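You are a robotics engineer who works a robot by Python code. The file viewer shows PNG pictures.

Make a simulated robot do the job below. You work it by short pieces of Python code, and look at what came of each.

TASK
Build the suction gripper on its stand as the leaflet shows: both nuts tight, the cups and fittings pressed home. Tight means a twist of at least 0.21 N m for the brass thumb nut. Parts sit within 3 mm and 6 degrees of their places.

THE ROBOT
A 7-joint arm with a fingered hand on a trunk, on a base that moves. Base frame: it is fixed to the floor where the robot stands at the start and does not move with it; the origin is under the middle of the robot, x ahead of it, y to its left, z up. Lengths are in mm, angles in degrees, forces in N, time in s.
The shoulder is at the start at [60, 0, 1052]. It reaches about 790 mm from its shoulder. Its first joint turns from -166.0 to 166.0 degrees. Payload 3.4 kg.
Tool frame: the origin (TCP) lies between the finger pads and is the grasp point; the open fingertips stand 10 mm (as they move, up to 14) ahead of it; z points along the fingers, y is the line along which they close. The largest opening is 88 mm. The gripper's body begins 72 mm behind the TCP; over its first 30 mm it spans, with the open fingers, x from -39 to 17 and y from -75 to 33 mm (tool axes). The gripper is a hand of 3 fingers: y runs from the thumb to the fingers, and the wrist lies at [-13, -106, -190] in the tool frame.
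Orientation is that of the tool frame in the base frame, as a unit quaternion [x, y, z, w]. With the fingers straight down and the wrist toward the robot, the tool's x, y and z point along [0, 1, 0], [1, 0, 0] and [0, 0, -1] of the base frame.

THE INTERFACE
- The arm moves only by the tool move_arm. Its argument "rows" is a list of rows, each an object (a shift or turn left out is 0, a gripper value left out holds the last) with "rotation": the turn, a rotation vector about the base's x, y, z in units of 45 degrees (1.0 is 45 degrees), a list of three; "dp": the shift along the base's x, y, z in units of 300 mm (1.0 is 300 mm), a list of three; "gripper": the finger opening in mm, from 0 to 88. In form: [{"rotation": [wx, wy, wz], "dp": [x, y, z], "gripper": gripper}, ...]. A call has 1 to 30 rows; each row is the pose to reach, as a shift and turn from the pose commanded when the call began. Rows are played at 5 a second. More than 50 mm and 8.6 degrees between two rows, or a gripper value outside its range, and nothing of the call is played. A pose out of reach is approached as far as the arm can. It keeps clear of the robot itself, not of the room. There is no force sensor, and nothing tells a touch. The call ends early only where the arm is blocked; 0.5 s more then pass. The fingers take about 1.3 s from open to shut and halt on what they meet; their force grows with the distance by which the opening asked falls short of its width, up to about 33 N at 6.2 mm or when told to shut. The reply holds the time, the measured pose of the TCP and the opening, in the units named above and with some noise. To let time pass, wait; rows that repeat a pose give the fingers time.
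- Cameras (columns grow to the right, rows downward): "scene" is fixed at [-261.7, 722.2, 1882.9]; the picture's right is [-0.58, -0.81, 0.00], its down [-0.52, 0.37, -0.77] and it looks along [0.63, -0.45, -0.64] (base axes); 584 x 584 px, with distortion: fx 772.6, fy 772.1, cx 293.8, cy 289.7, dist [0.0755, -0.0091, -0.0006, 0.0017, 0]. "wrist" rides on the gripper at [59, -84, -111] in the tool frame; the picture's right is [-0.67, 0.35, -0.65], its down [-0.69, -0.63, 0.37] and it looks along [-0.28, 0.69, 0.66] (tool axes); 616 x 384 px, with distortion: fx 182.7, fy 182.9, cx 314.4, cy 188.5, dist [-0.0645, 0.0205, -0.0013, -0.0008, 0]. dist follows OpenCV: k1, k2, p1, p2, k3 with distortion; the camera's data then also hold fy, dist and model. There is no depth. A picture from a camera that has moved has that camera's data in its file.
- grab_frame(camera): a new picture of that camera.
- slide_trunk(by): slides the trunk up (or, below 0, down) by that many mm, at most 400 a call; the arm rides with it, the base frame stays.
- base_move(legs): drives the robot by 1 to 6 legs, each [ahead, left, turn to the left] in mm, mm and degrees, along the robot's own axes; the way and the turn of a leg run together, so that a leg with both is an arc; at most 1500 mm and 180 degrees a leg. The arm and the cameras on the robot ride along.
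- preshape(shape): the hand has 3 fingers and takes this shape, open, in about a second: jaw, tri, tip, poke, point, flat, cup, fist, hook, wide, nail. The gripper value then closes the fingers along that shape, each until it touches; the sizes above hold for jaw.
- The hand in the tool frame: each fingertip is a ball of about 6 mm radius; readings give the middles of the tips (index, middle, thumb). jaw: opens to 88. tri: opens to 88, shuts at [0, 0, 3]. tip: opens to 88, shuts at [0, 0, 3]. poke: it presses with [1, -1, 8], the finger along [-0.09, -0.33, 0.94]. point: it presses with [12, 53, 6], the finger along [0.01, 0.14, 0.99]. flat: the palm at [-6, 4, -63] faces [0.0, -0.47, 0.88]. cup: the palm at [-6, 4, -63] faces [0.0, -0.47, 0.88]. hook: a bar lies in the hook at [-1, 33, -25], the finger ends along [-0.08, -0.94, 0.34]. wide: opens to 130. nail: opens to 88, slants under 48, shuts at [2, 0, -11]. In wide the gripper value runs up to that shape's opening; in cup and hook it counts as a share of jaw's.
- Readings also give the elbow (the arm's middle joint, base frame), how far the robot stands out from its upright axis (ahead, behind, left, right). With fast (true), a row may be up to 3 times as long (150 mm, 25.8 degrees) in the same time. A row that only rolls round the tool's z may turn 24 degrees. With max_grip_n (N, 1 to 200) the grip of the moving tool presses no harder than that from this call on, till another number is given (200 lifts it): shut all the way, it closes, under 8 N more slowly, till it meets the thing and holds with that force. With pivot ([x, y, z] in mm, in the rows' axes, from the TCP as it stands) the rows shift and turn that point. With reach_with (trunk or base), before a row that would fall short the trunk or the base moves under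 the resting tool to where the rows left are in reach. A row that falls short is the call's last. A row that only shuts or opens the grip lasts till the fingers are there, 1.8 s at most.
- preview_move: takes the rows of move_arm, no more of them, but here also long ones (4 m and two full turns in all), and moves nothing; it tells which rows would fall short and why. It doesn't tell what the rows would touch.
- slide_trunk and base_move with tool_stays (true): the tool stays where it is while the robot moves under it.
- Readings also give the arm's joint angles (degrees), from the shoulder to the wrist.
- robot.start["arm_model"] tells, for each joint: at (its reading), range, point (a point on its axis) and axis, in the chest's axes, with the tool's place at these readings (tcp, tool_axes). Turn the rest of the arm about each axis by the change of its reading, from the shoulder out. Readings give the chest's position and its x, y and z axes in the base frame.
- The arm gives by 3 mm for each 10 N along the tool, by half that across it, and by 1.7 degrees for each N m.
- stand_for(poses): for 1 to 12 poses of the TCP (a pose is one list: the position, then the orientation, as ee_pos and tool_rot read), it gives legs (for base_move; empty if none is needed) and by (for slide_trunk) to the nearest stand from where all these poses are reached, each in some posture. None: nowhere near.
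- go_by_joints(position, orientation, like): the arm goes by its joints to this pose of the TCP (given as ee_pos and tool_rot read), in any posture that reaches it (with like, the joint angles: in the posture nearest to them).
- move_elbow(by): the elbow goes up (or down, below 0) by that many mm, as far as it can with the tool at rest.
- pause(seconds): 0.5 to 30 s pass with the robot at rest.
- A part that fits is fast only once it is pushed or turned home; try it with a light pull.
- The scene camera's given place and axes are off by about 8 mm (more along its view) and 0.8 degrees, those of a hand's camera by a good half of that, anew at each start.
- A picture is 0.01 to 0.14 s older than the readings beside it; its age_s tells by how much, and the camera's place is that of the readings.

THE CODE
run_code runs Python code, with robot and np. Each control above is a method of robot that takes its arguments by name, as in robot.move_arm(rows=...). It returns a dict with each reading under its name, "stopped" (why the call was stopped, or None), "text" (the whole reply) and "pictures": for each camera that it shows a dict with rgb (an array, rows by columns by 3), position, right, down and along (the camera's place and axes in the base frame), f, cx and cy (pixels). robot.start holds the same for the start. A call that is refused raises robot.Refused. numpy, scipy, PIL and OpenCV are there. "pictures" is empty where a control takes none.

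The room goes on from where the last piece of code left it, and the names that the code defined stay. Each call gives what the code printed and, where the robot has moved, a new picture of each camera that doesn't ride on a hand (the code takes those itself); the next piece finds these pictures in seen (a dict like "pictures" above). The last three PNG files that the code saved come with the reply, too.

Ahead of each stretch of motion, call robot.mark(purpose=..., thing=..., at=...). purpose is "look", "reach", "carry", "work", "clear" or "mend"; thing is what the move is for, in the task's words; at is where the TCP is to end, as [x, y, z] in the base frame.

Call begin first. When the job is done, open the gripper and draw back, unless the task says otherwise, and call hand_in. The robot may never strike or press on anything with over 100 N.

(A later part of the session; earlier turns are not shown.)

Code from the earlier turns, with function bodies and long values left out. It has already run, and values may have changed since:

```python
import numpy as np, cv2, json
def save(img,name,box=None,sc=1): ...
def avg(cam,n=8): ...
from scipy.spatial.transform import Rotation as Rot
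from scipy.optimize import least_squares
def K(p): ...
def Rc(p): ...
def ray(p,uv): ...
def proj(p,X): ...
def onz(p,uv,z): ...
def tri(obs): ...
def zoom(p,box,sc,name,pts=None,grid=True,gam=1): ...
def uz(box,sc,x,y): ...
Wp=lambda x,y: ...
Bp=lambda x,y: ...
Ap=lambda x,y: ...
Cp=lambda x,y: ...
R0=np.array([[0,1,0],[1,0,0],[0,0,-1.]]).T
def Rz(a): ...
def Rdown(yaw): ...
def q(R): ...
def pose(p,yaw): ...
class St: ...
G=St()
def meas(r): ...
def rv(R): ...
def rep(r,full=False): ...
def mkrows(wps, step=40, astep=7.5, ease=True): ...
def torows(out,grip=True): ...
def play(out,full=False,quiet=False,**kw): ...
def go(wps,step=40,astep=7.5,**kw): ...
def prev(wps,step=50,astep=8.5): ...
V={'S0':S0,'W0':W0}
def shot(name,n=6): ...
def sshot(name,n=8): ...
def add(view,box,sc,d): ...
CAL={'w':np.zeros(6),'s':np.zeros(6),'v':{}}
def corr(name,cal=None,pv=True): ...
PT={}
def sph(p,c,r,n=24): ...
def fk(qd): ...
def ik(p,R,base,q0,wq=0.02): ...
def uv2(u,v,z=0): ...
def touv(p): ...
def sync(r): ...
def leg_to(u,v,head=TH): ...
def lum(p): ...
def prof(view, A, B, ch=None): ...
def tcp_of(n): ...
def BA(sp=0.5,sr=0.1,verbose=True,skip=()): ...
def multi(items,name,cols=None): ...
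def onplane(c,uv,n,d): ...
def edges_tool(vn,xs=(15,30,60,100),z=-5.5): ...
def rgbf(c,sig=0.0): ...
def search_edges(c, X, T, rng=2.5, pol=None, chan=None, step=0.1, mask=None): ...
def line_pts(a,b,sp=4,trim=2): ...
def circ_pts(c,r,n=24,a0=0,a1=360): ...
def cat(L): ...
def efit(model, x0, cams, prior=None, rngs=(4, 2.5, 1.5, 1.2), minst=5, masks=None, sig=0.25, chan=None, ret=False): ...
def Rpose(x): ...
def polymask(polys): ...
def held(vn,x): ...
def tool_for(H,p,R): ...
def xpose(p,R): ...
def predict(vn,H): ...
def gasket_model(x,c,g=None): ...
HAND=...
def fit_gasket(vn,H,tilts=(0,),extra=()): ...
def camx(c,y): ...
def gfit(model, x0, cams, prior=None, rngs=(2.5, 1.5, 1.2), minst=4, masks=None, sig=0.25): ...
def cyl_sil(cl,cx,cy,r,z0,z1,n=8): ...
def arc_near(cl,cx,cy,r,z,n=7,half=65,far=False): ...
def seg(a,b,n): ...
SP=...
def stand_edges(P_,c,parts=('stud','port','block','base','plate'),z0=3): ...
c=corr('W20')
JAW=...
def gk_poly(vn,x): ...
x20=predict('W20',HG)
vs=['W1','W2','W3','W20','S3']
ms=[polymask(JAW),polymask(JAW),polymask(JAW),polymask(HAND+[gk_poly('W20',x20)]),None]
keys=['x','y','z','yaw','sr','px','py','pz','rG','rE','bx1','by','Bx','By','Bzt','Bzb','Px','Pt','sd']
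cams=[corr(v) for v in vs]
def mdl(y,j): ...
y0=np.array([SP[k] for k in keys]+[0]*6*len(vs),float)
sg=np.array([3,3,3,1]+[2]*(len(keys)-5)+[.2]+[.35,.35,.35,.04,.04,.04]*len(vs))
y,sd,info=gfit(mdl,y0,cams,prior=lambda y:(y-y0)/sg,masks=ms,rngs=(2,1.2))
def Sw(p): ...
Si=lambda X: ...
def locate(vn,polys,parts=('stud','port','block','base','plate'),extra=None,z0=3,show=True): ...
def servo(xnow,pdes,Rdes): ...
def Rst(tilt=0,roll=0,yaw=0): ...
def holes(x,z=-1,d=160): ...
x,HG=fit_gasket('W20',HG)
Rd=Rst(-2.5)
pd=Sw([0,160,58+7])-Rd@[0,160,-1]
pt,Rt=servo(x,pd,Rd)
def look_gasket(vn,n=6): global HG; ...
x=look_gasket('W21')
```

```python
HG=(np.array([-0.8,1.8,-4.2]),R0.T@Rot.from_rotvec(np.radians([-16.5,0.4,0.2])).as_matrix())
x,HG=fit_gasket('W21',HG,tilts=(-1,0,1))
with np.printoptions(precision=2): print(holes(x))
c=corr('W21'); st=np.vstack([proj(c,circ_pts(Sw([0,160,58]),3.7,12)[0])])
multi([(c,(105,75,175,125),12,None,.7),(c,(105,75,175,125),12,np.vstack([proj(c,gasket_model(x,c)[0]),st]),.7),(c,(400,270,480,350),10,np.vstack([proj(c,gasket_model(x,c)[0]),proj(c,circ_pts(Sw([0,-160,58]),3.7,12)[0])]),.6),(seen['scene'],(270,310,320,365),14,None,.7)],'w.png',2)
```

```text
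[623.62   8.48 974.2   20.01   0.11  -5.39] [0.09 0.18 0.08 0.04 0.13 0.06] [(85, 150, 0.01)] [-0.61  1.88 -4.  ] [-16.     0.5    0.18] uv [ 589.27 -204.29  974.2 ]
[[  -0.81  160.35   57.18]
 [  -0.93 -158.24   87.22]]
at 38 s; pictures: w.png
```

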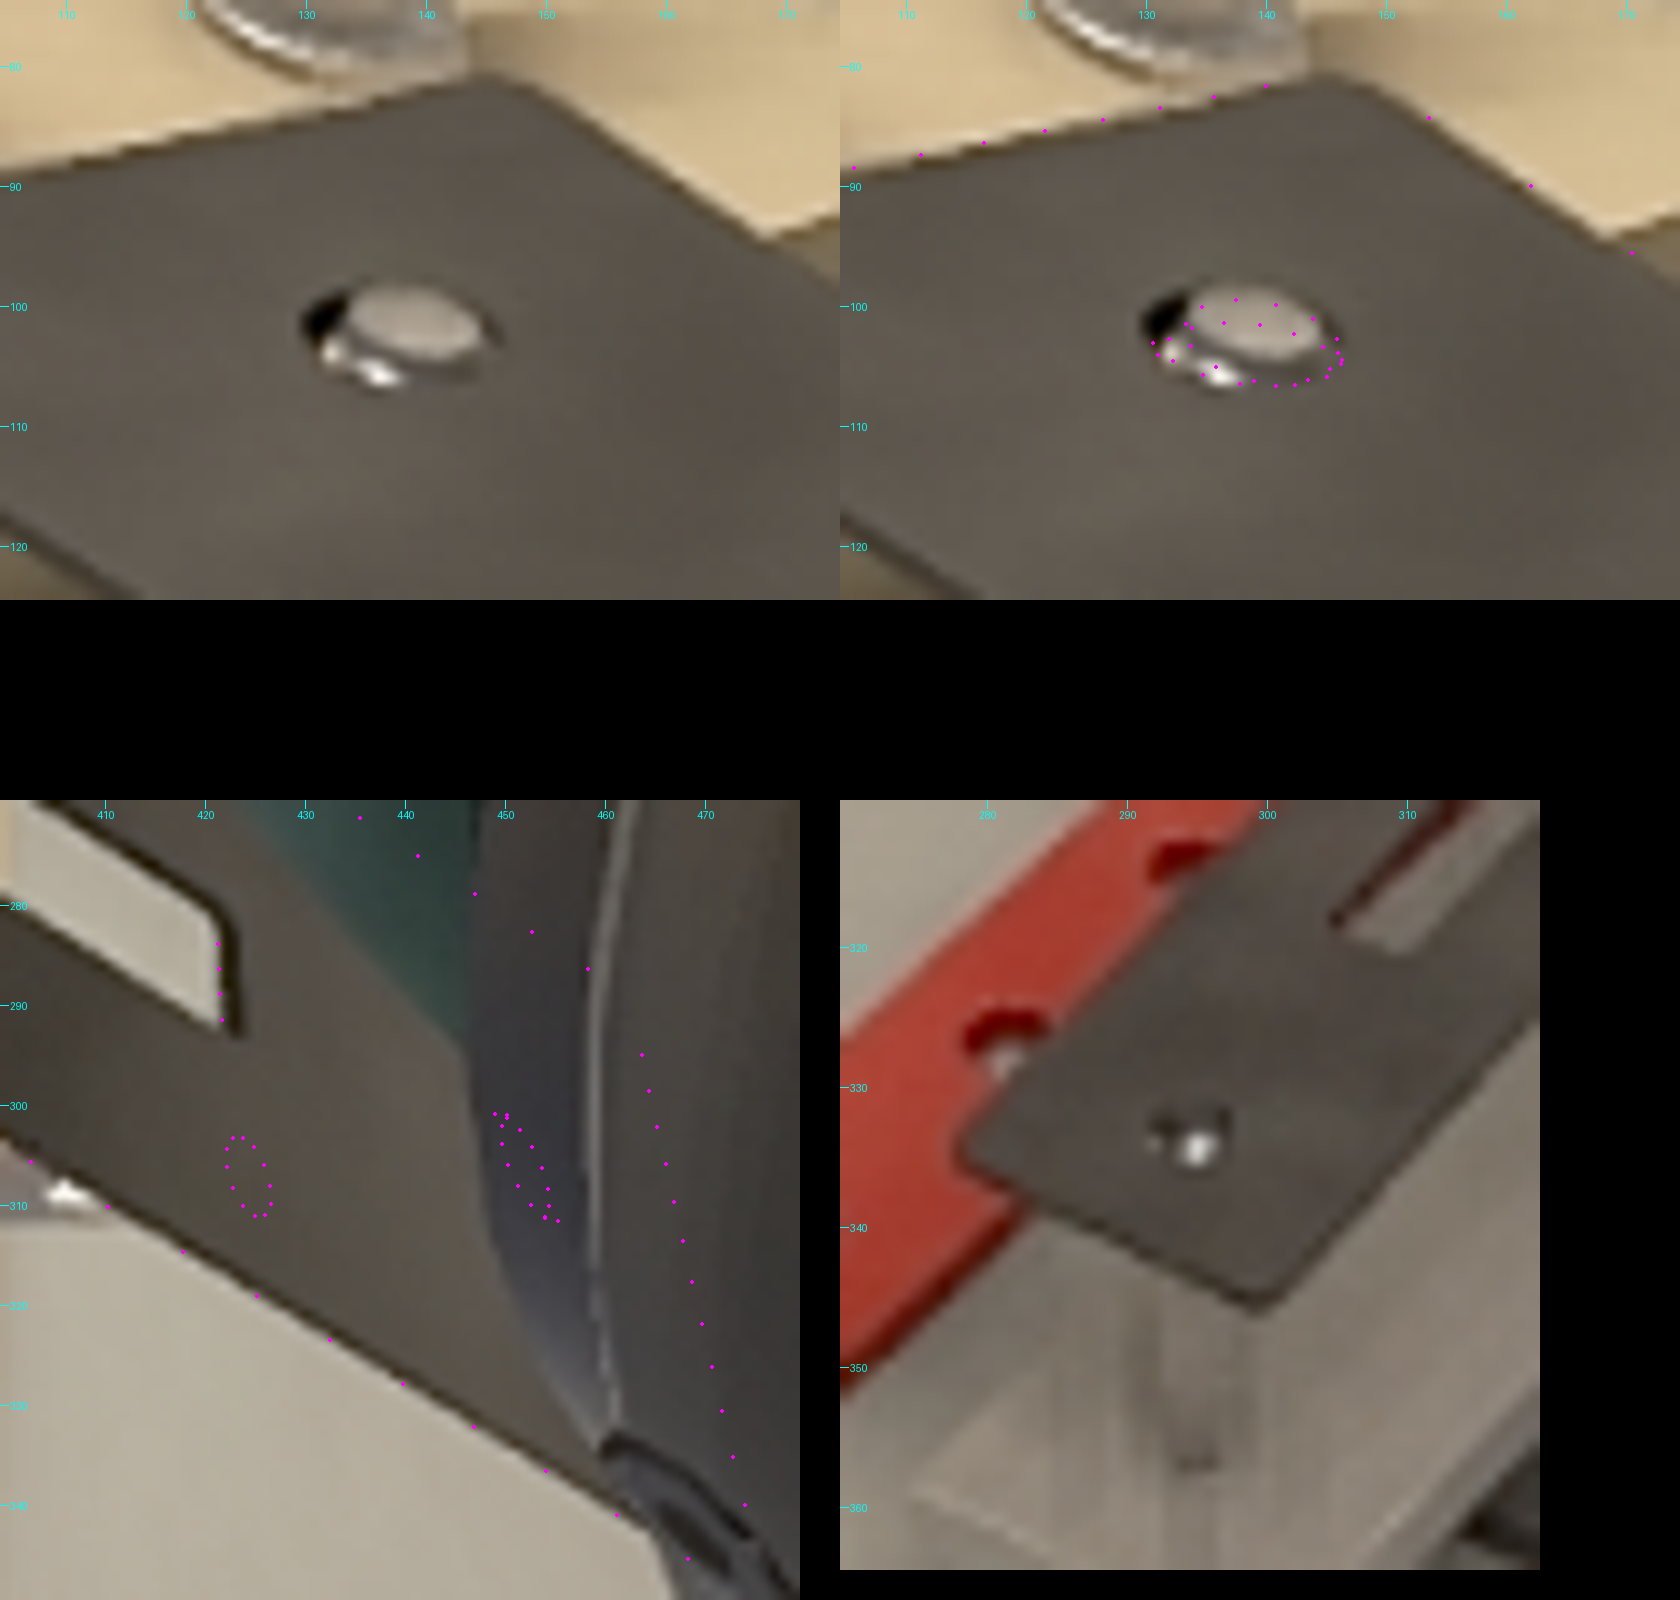

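```python
Rd=Rst(-2.6); pd=Sw([0,160,52])-Rd@[0,160,-1]
pt,Rt=servo(x,pd,Rd); print(pt-G.p,rv(Rt@G.R.T))
r=go([(G.p+Rz(SP['yaw'])@[.8,-.2,-1],None,0),(pt,Rt,0),(pt,Rt,0)],step=[4,4,5],astep=1,full=True)
def look_gasket(vn,n=6,tilts=(-3,-1.5,0,1.5,3)):
    global HG
    shot(vn,n); x,H=fit_gasket(vn,HG,tilts=tilts); locate(vn,HAND+[gk_poly(vn,x)]); ok=gfit.ok[0]; x,HG=fit_gasket(vn,H)
    with np.printoptions(precision=2): print('holes',holes(x),'tcp-cmd',tcp_of(vn)[0]-G.p)
    c=corr(vn); zoom(c,(0,0,616,384),2.5,'w.png',np.vstack([proj(c,gasket_model(x,c)[0]),proj(c,stand_edges(SP,c)[0][ok])]),gam=.7)
    return x
x=look_gasket('W22')
```

```text
[  1.1  -0.4 -12.9] [2.7 0.8 0. ]
t 39.2 pos [622.9   7.7 958.3] err [ 0.9 -0.5  0.5] rerr [-0.24, 0.04, -0.14] w 42.4 stop None
  J [2.1, 32.4, -36.2, 106.1, 78.5, 46.2, -83.3] elb [311.2, 38.2, 1318.4] base [94.2, -17.8, 20.0] chest [96.1, -14.6, 1113.2] tips [[1.5, 27.5, -9.4], [-7.3, -2.0, -48.6], [0.2, -29.1, -9.6]]
[624.26   8.67 962.2   20.22  -0.19  -1.83] [0.08 0.17 0.08 0.04 0.13 0.06] [(88, 150, 0.07)] [-0.65  1.97 -3.91] [-15.12   0.38   0.49] uv [ 589.93 -204.33  962.2 ]
loc W22 [ 1.75 -1.1  -0.53 -0.08  0.03 -0.06] [0.19 0.16 0.08] [(145, 0.1)]
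[625.95   7.33 961.62  20.16  -0.14  -1.9 ] [0.08 0.17 0.08 0.04 0.13 0.06] [(88, 150, 0.07)] [-0.64  1.97 -3.9 ] [-15.12   0.37   0.49] uv [ 591.06 -206.17  961.62]
holes [[   0.61  159.14   54.31]
 [   1.23 -160.68   64.91]] tcp-cmd [ 1.64 -0.09  0.11]
at 39 s; pictures: scene, w.png
```

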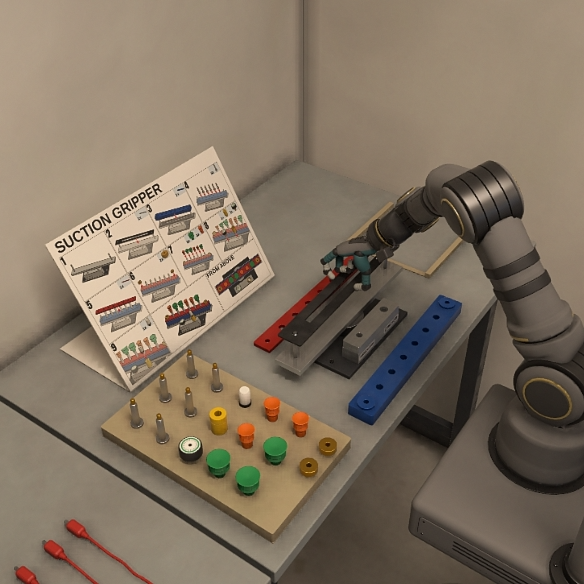

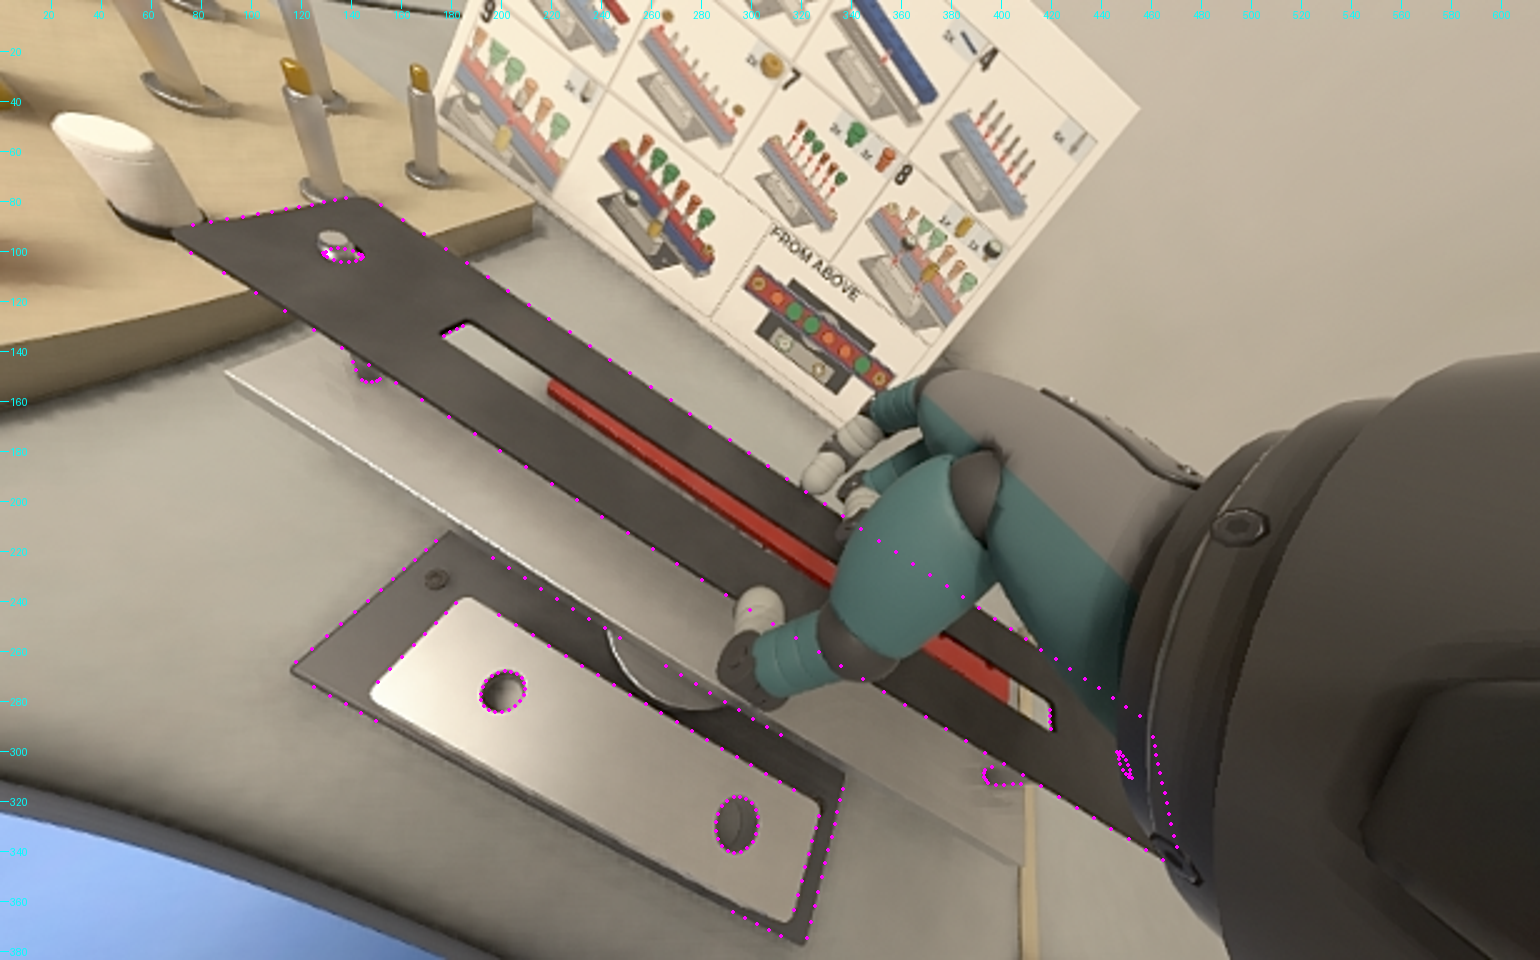

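```python
Rd=Rst(-1.5); pd=Sw([0,0,58.5]); p1,R1=servo(x,pd,Rd)
Rd=Rst(-0.3); pd=Sw([0,0,52]); p2,R2=servo(x,pd,Rd)
r=go([(p1,R1,0),(p2,R2,0),(p2,R2,0)],step=[2,2.5,5],astep=1,full=True)
x=look_gasket('W23')
```

```text
t 40.5 pos [621.6   8.9 949.1] err [ 0.8  0.2 -0.2] rerr [-0.21, -0.14, 0.01] w 42.4 stop None
  J [3.6, 34.1, -35.1, 105.7, 80.2, 47.4, -84.3] elb [317.5, 32.4, 1311.2] base [94.2, -17.8, 20.0] chest [96.1, -14.6, 1113.2] tips [[1.5, 27.5, -9.4], [-7.3, -2.0, -48.6], [0.2, -29.1, -9.6]]
[624.58   7.78 953.57  20.12  -0.04  -3.61] [0.09 0.18 0.08 0.04 0.14 0.06] [(85, 150, 0.08)] [-0.64  1.97 -3.77] [-18.33   0.39   0.47] uv [ 589.93 -205.27  953.57]
loc W23 [ 1.09 -0.02 -0.84  0.09  0.01 -0.01] [0.18 0.17 0.08] [(131, 0.09)]
[625.64   7.92 952.73  20.1   -0.05  -3.53] [0.09 0.18 0.08 0.04 0.14 0.06] [(85, 150, 0.08)] [-0.64  1.96 -3.78] [-18.33   0.39   0.46] uv [ 590.98 -205.51  952.73]
holes [[   0.67  159.57   40.88]
 [   1.01 -159.83   60.56]] tcp-cmd [ 2.47  0.09 -0.08]
at 41 s; pictures: scene, w.png
```

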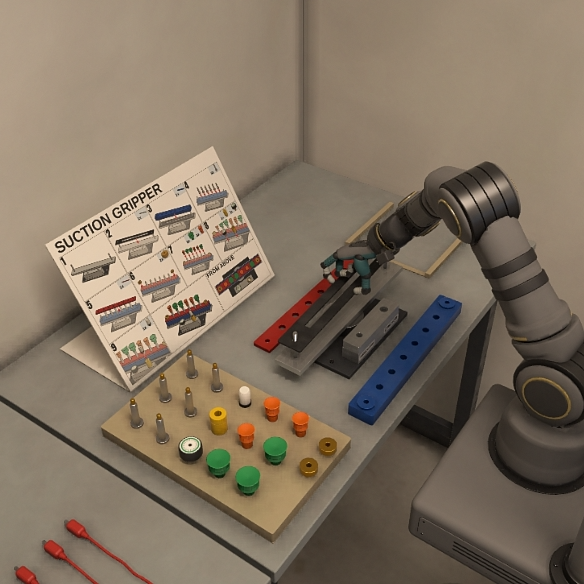

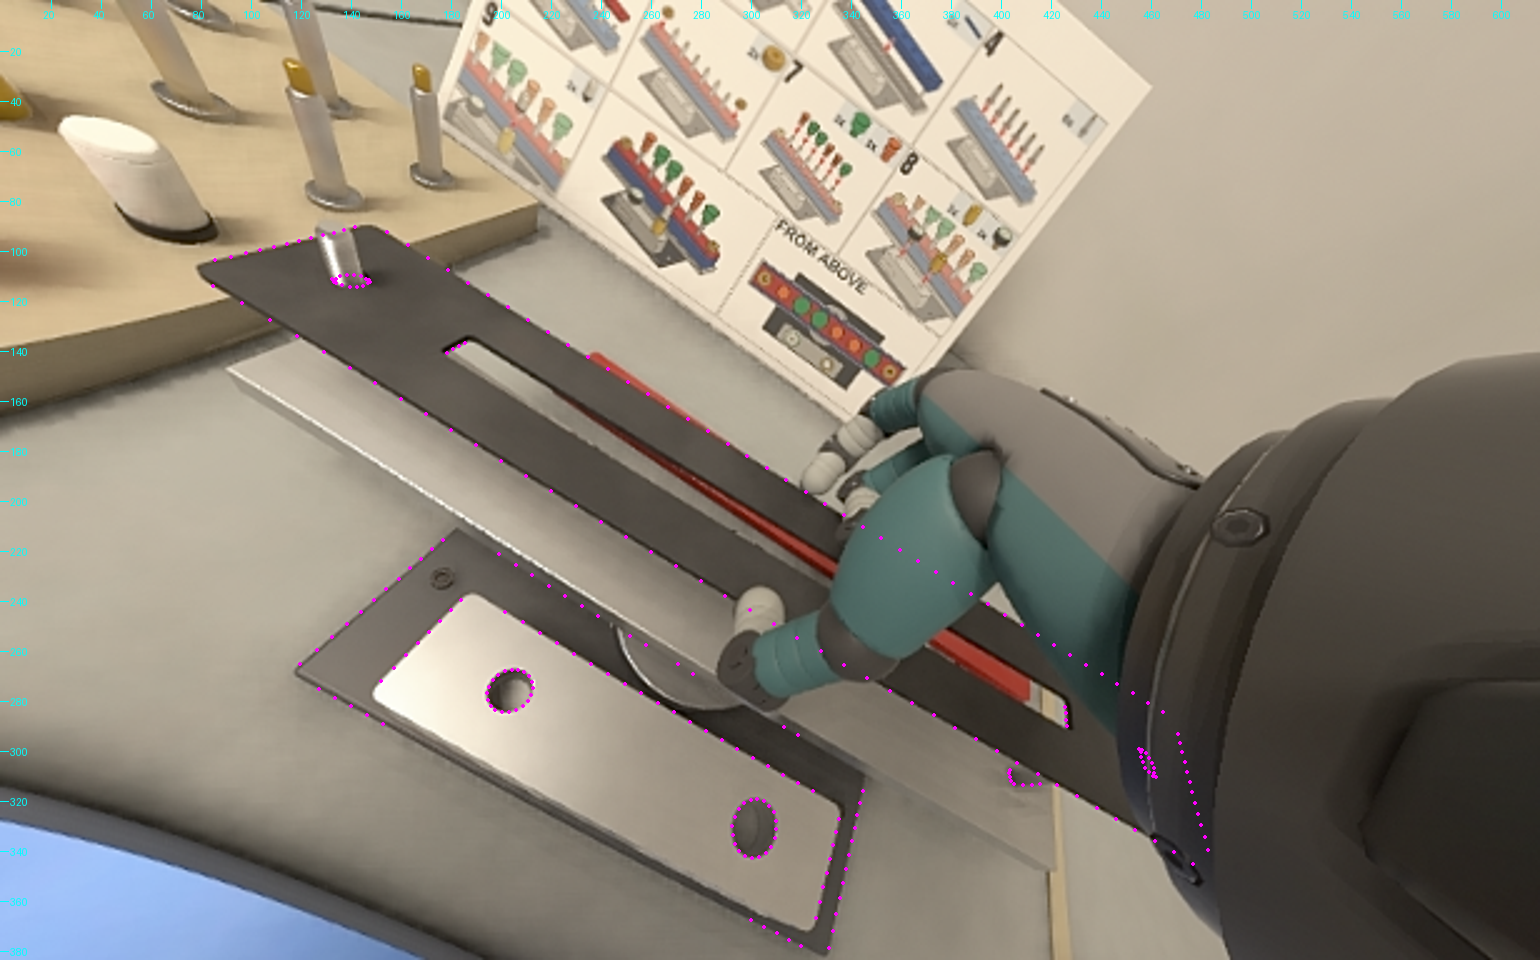

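```python
d=Rz(SP['yaw'])@np.array([-1.3,0,-0.5])
r=go([(G.p+d,Rz(-.05)@G.R,0),(G.p+d+[0,0,-1],Rz(-.05)@G.R,0),(G.p+d+[0,0,-1],Rz(-.05)@G.R,0)],step=3,full=True)
x=look_gasket('W24')
```

```text
t 41.2 pos [619.8   9.  947. ] err [ 0.2  0.8 -0.8] rerr [-0.21, -0.14, 0.06] w 42.4 stop None
  J [3.7, 34.0, -35.0, 106.1, 80.5, 47.2, -84.9] elb [320.1, 31.2, 1313.6] base [94.2, -17.8, 20.0] chest [96.0, -14.6, 1113.2] tips [[1.5, 27.5, -9.4], [-7.3, -2.0, -48.6], [0.2, -29.1, -9.6]]
[623.9    8.29 950.87  20.16  -0.13  -2.89] [0.08 0.17 0.08 0.04 0.14 0.06] [(84, 150, 0.08)] [-0.6   1.94 -3.84] [-17.64   0.38   0.46] uv [ 589.47 -204.57  950.87]
loc W24 [ 0.01 -0.38  0.29 -0.02 -0.02 -0.01] [0.18 0.17 0.08] [(129, 0.1)]
[623.96   7.84 951.19  20.15  -0.14  -2.91] [0.08 0.17 0.08 0.04 0.14 0.06] [(84, 150, 0.08)] [-0.61  1.94 -3.84] [-17.64   0.39   0.45] uv [ 589.37 -205.01  951.19]
holes [[  -1.04  160.17   41.05]
 [  -0.49 -159.41   57.32]] tcp-cmd [ 2.04  0.45 -0.18]
at 41 s; pictures: scene, w.png
```

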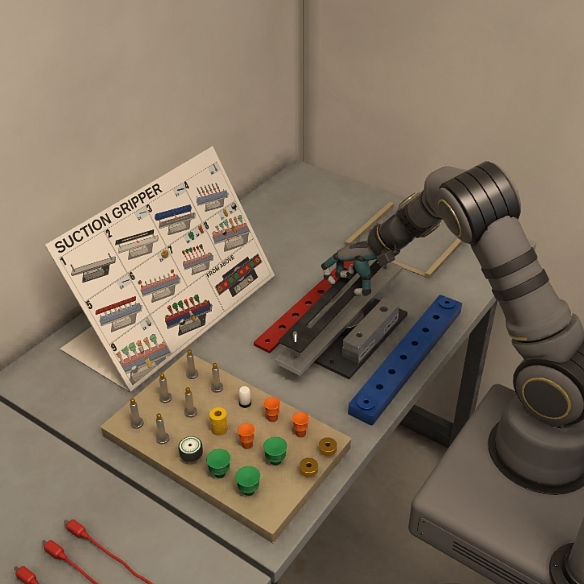

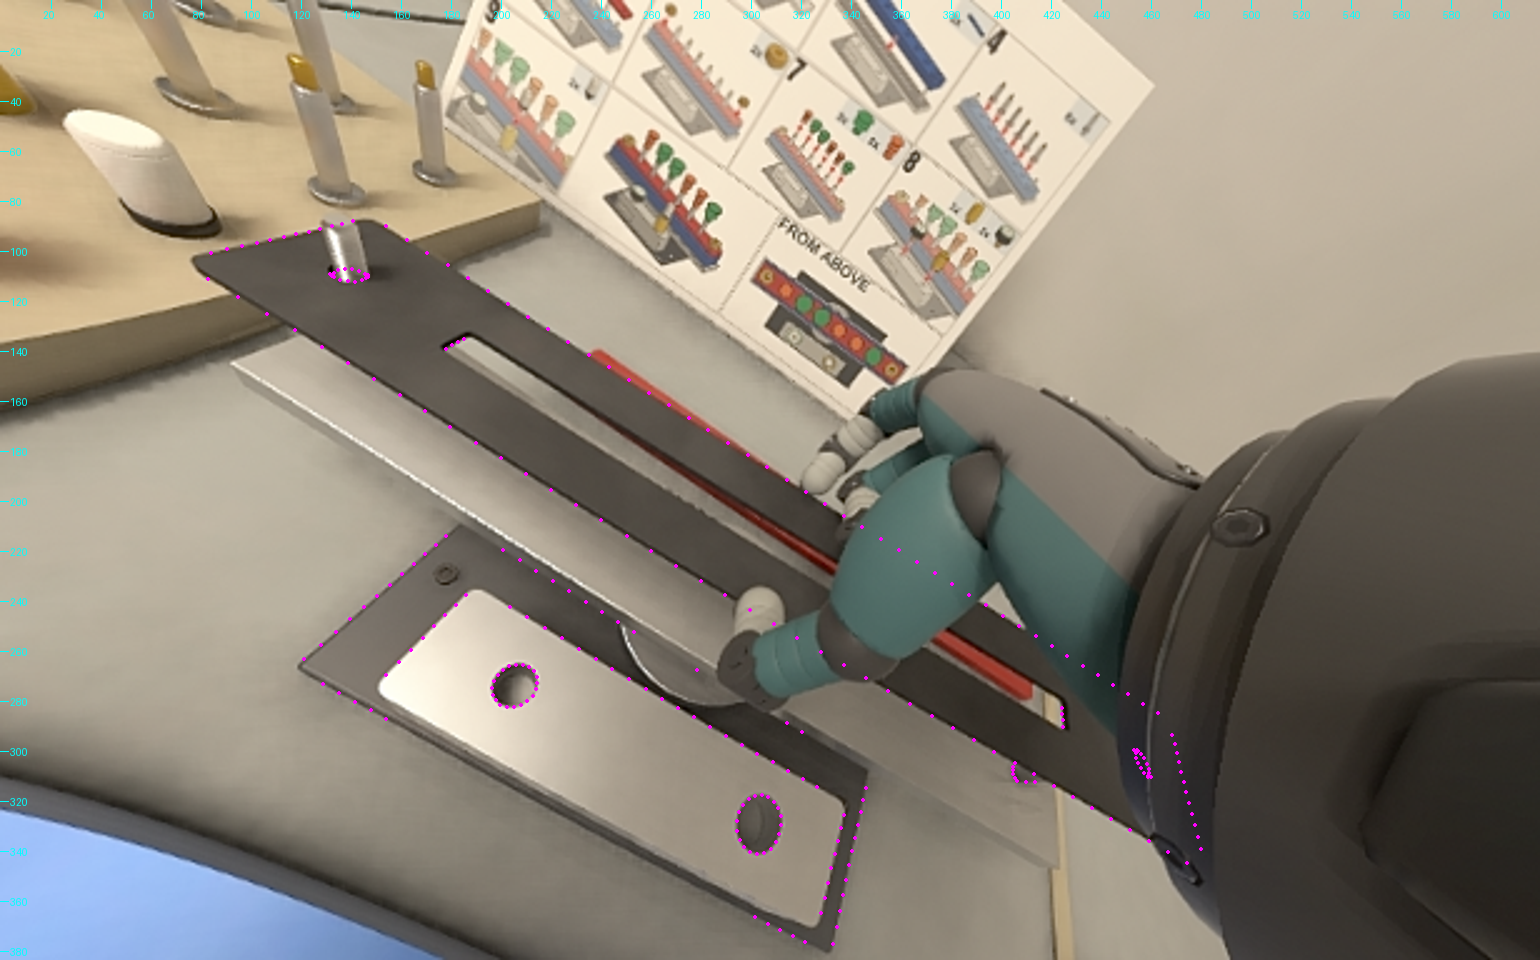

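```python
p1,R1=servo(x,Sw([-.25,0,40]),Rst(-1.5))
r=go([(p1,R1,0),(p1+[0,0,-14],R1,0)],step=[3.5,5],astep=1,full=True)
x=look_gasket('W25')
```

```text
t 43.0 pos [620.2   8.3 924.1] err [0.  0.2 0.4] rerr [-0.02, -0.08, 0.15] w 42.4 stop None
  J [6.5, 38.0, -32.6, 105.2, 84.3, 48.3, -88.4] elb [331.9, 30.4, 1300.0] base [94.2, -17.8, 20.0] chest [96.1, -14.6, 1113.2] tips [[1.5, 27.5, -9.4], [-7.3, -2.0, -48.6], [0.2, -29.1, -9.6]]
[623.61   7.86 925.38  20.15   0.11  -2.98] [0.09 0.19 0.09 0.04 0.15 0.07] [(86, 150, 0.08)] [-0.8   2.   -3.78] [-19.5    0.55   0.36] uv [ 589.05 -204.87  925.38]
loc W25 [ 0.25 -0.82  1.14 -0.06 -0.04 -0.01] [0.14 0.15 0.07] [(126, 0.1)]
[623.93   6.92 926.58  20.13   0.09  -3.05] [0.09 0.19 0.09 0.04 0.15 0.07] [(86, 150, 0.09)] [-0.79  2.   -3.79] [-19.5    0.54   0.36] uv [ 589.03 -205.86  926.58]
holes [[  -1.39  159.3    16.06]
 [  -0.84 -160.25   33.08]] tcp-cmd [ 1.26 -0.11 -0.52]
at 43 s; pictures: scene, w.png
```

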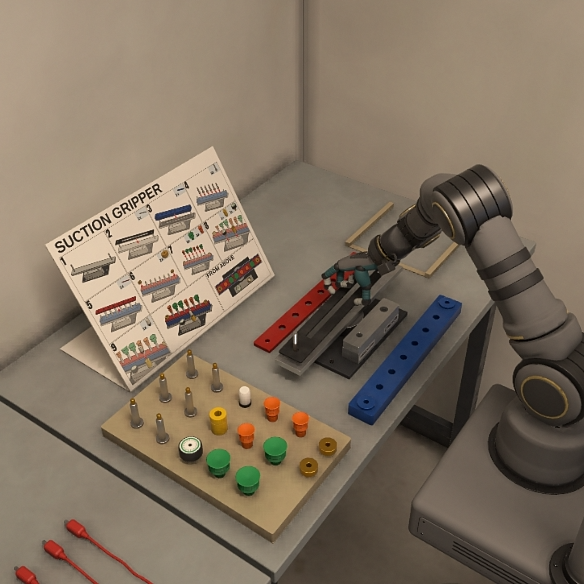

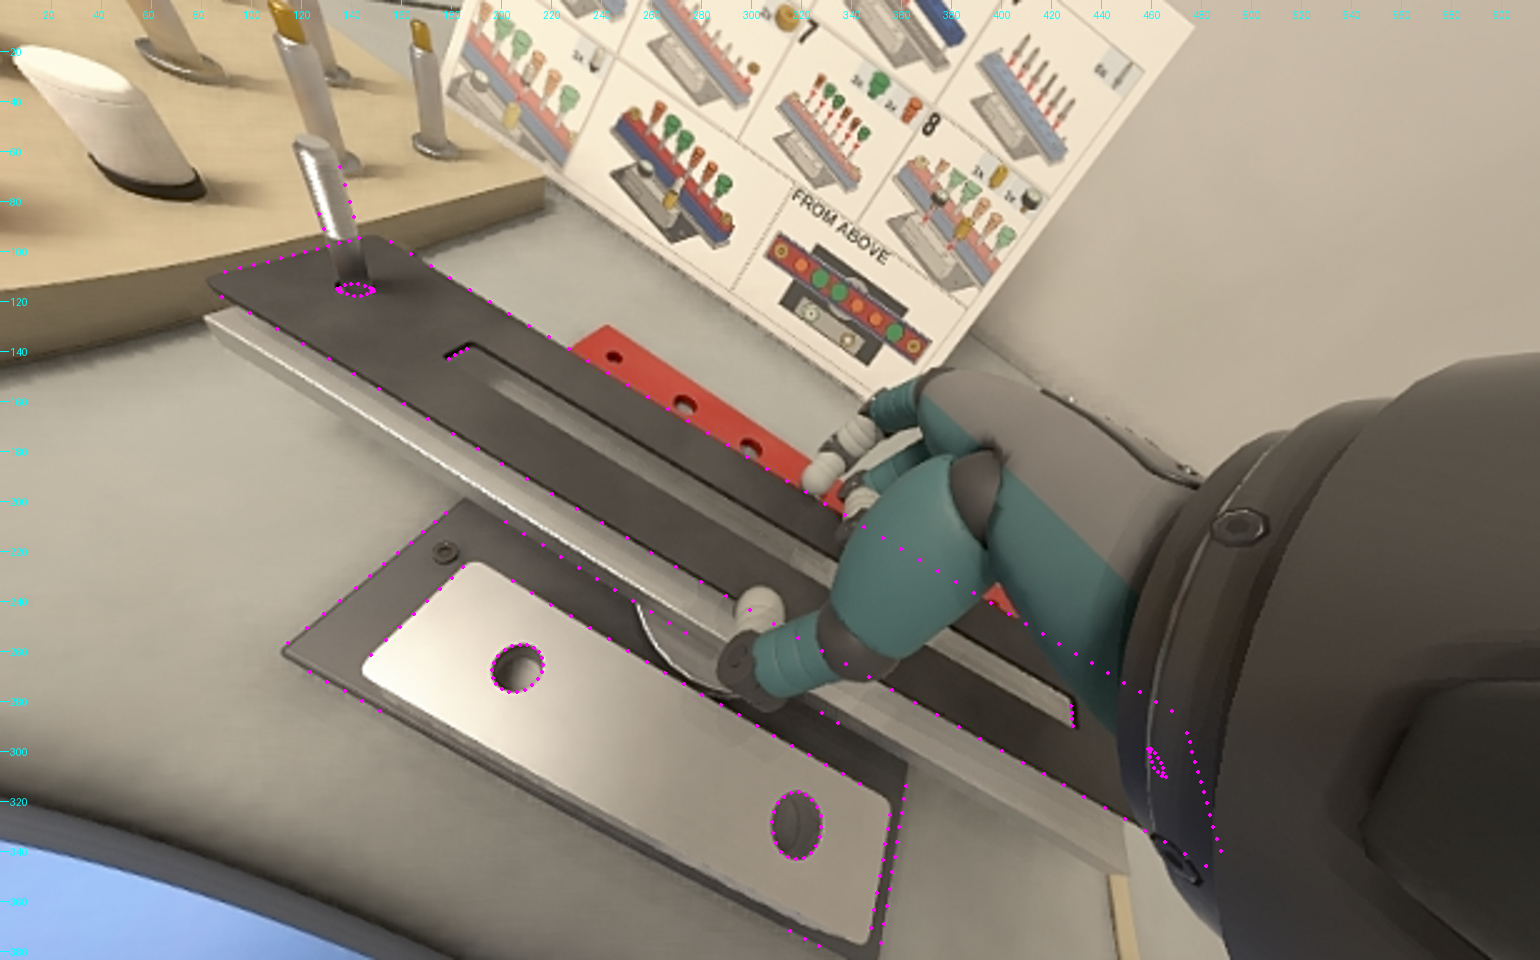

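```python
p1=G.p+Rz(SP['yaw'])@np.array([.6,.3,-21.5])
r=go([(p1,None,0),(p1,None,0)],step=4.5,full=True)
robot.mark(purpose='clear',thing='black gasket',at=(p1+[0,0,60]).tolist())
r=play([(p1,G.R,49),(p1,G.R,49)],full=True)
p2=Sw([-60,0,70])
r=go([(p1+[0,0,18],None,49),(p2,Rdown(21),60)],step=[9,20],astep=4.5,full=True)
W26=shot('W26');S26=sshot('S26')
zoom(W26,(0,0,616,384),2.5,'w.png',gam=.8); zoom(S26,(240,220,470,400),6,'a.png',gam=.8)
```

```text
t 44.6 pos [621.3   8.3 902.3] err [ 0.6 -0.3  0.1] rerr [-0.02, -0.08, 0.15] w 45.7 stop None
  J [8.0, 41.1, -30.7, 104.7, 87.7, 47.5, -91.9] elb [345.1, 27.7, 1289.6] base [94.2, -17.8, 20.0] chest [96.1, -14.6, 1113.2] tips [[1.5, 27.5, -9.4], [-7.3, -2.0, -48.6], [0.2, -29.1, -9.6]]
t 45.6 pos [621.3   8.3 902.6] err [ 0.6 -0.3  0.4] rerr [-0.02, -0.08, 0.15] w 49.6 stop None
  J [7.9, 41.1, -30.7, 104.7, 87.7, 47.5, -91.9] elb [341.7, 28.3, 1289.3] base [94.2, -17.8, 20.0] chest [96.0, -14.6, 1113.2] tips [[0.7, 28.3, -10.1], [-6.6, -2.9, -43.3], [-0.8, -31.1, -9.7]]
t 47.3 pos [569.7 -13.2 969.7] err [ 1.2 -0.3 -1.3] rerr [0.25, -0.04, -0.06] w 59.5 stop None
  J [-6.5, 16.6, -41.5, 123.1, 73.4, 30.8, -93.0] elb [249.9, 27.6, 1355.3] base [94.2, -17.8, 20.0] chest [94.3, -15.2, 1111.6] tips [[0.1, 35.9, -3.5], [-7.1, -2.6, -40.7], [-0.3, -37.1, -4.8]]
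at 47 s; pictures: scene, w.png, a.png
```

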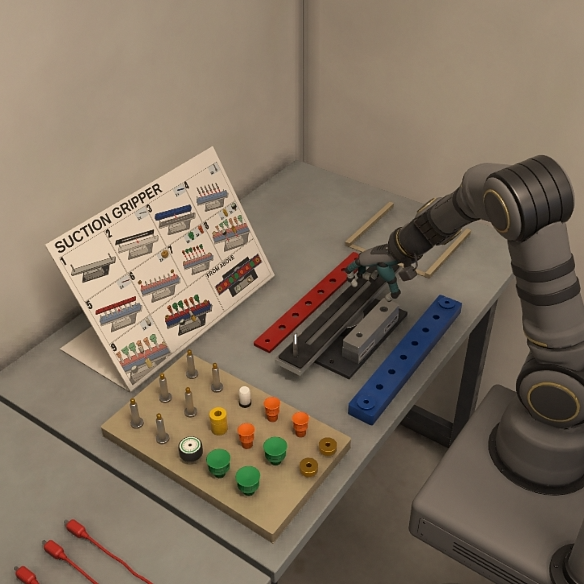

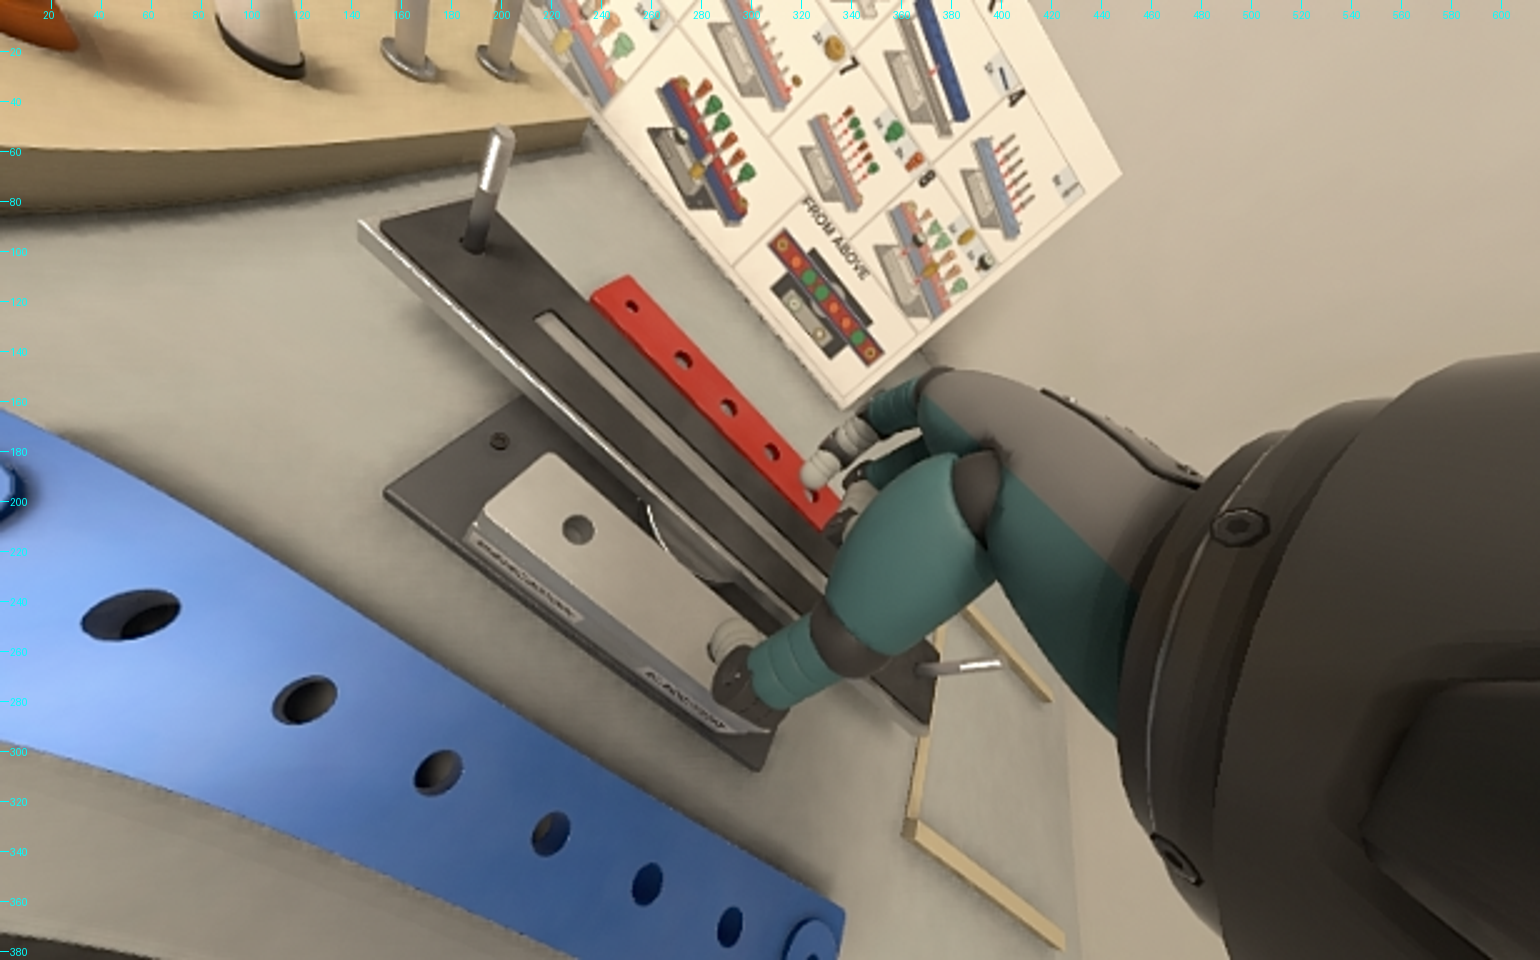

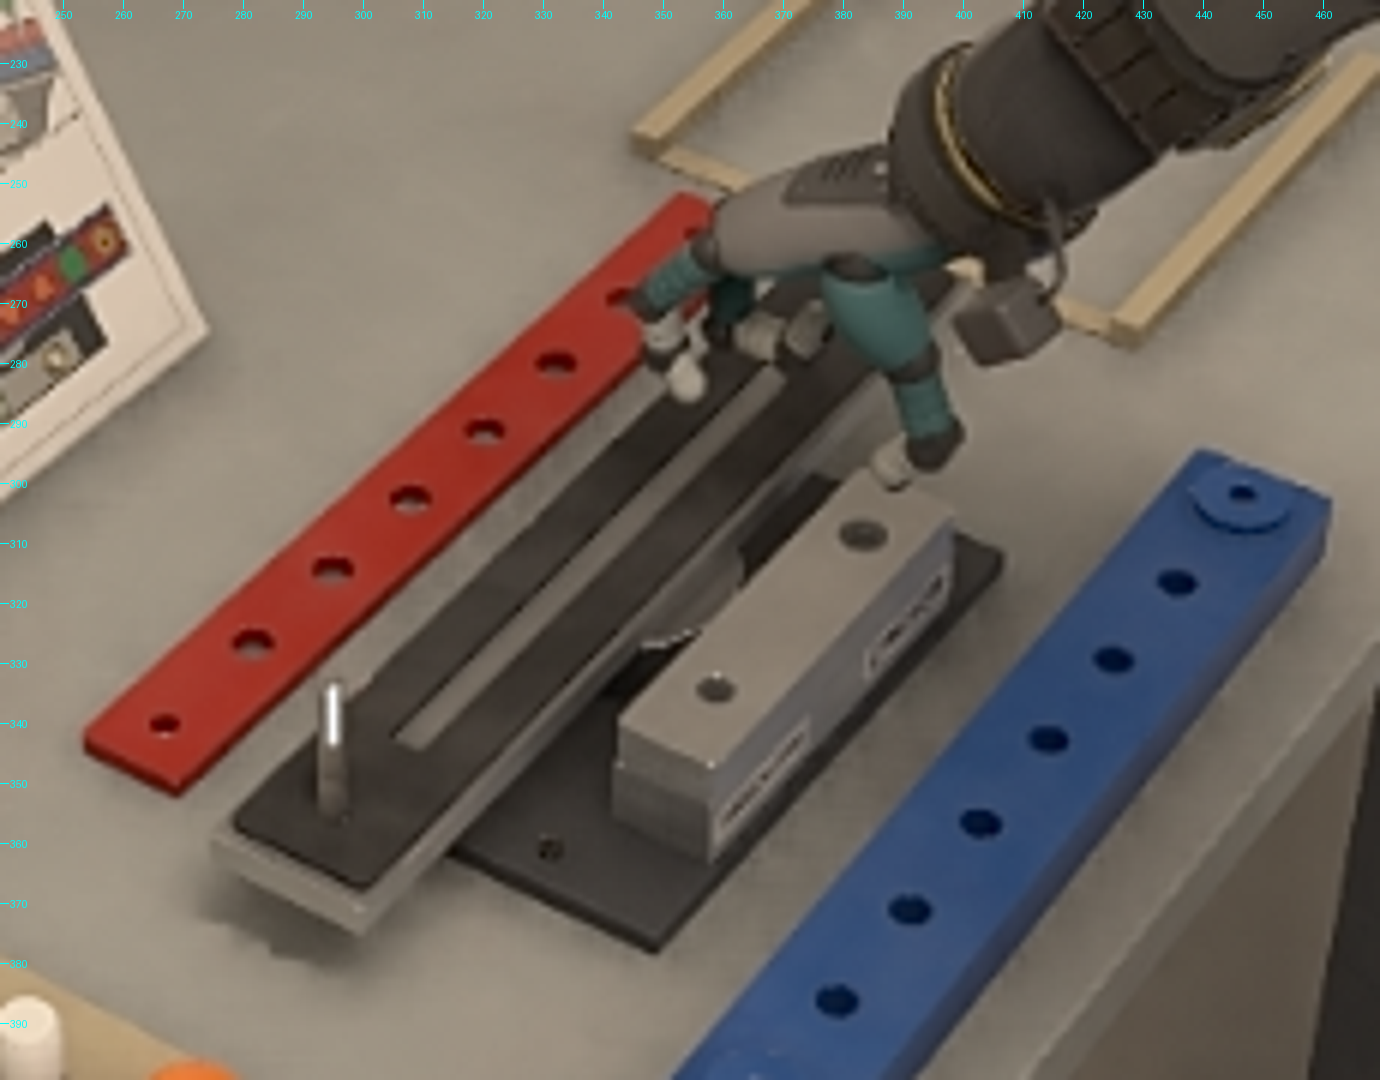

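```python
def rect_leaf(vn,sc=3.6):
    c=corr(vn); TL,TR,BR=PT['leafTL'],PT['leafTR'],PT['leafBR']; ex=TR-TL; ey=BR-TR
    W_,H_=int(np.linalg.norm(ex)*sc),int(np.linalg.norm(ey)*sc)
    a,b=np.meshgrid(np.linspace(0,1,W_),np.linspace(0,1,H_)); X=TL+a.reshape(-1,1)*ex+b.reshape(-1,1)*ey
    uv=proj(c,X).astype(np.float32); return np.clip(cv2.remap(c['rgb'].astype(np.float32),uv[:,0].reshape(H_,W_),uv[:,1].reshape(H_,W_),cv2.INTER_CUBIC),0,255)
save(rect_leaf('W20'),'leaf.png'); save(rect_leaf('W24'),'leaf2.png')
BL=dict(L=360,W=50,H=22,hr=6.0,br=17.5,bh=4.5,sr=4.5)
def blue_edges(x,c,g=None,holes_=range(6),boss=True,outline=True,under=True):
    g=g or BL; R=Rpose(x); o=np.array(x[:3]); cl=R.T@(c['position']-o); L,W,H=g['L']/2,g['W']/2,g['H']; E=[]
    if outline:
        for sx in(-1,1):
            vis=cl[0]*sx>25
            if not vis or under: E.append(seg([sx*W,-172,-H if vis else 0],[sx*W,172,-H if vis else 0],36))
        for sy in(-1,1):
            vis=cl[1]*sy>180
            if not vis or under: E.append(seg([-19,sy*L,-H if vis else 0],[19,sy*L,-H if vis else 0],10))
    for i in holes_: E.append(circ_pts([0,112.5-45*i,0],g['hr'],14))
    if boss:
        for sy in(160,-160): E.append(circ_pts([0,sy,g['bh']],g['sr'],12))
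    X,T=cat(E); return X@R.T+o,T@R.T
locate('W26',HAND,parts=('stud','port','block','base'),z0=6)
vs=['W1','W2','W3','W26','S3']; cams=[corr(v) for v in vs]; ms=[polymask(JAW)]*3+[polymask(HAND),None]
ks=['L','W','H','hr','bh','sr']; bc_=(PT['b1']+PT['b6'])/2
y0=np.array(list(bc_)+[21.1]+[BL[k] for k in ks])
y,sd,info=gfit(lambda y,j:(cams[j],)+blue_edges(list(y[:4])+[0,0],cams[j],dict(BL,**dict(zip(ks,y[4:])))),y0,cams,masks=ms,rngs=(3,2,1.2))
with np.printoptions(precision=2): print(y,sd,info)
BL.update(dict(zip(ks,y[4:]))); XB=np.array(list(y[:4])+[0,0])
multi([(c,bx,sc_,proj(c,blue_edges(XB,c)[0]),.8) for c,bx,sc_ in ((cams[1],(80,220,330,330),5),(cams[4],(340,285,470,430),4.5))],'w.png',1)
```

```text
loc W26 [ 0.99 -0.62  0.71  0.07 -0.05  0.04] [0.21 0.24 0.2 ] [(104, 0.09)]
[486.38 -42.05 873.11  21.13 359.74  49.83  24.34   6.5    4.23   4.48] [0.02 0.02 0.06 0.01 0.14 0.04 0.18 0.02 0.17 0.06] [(177, 0.2), (193, 0.1), (109, 0.1), (137, 0.11), (200, 0.1)]
at 47 s; pictures: leaf.png, leaf2.png, w.png
```

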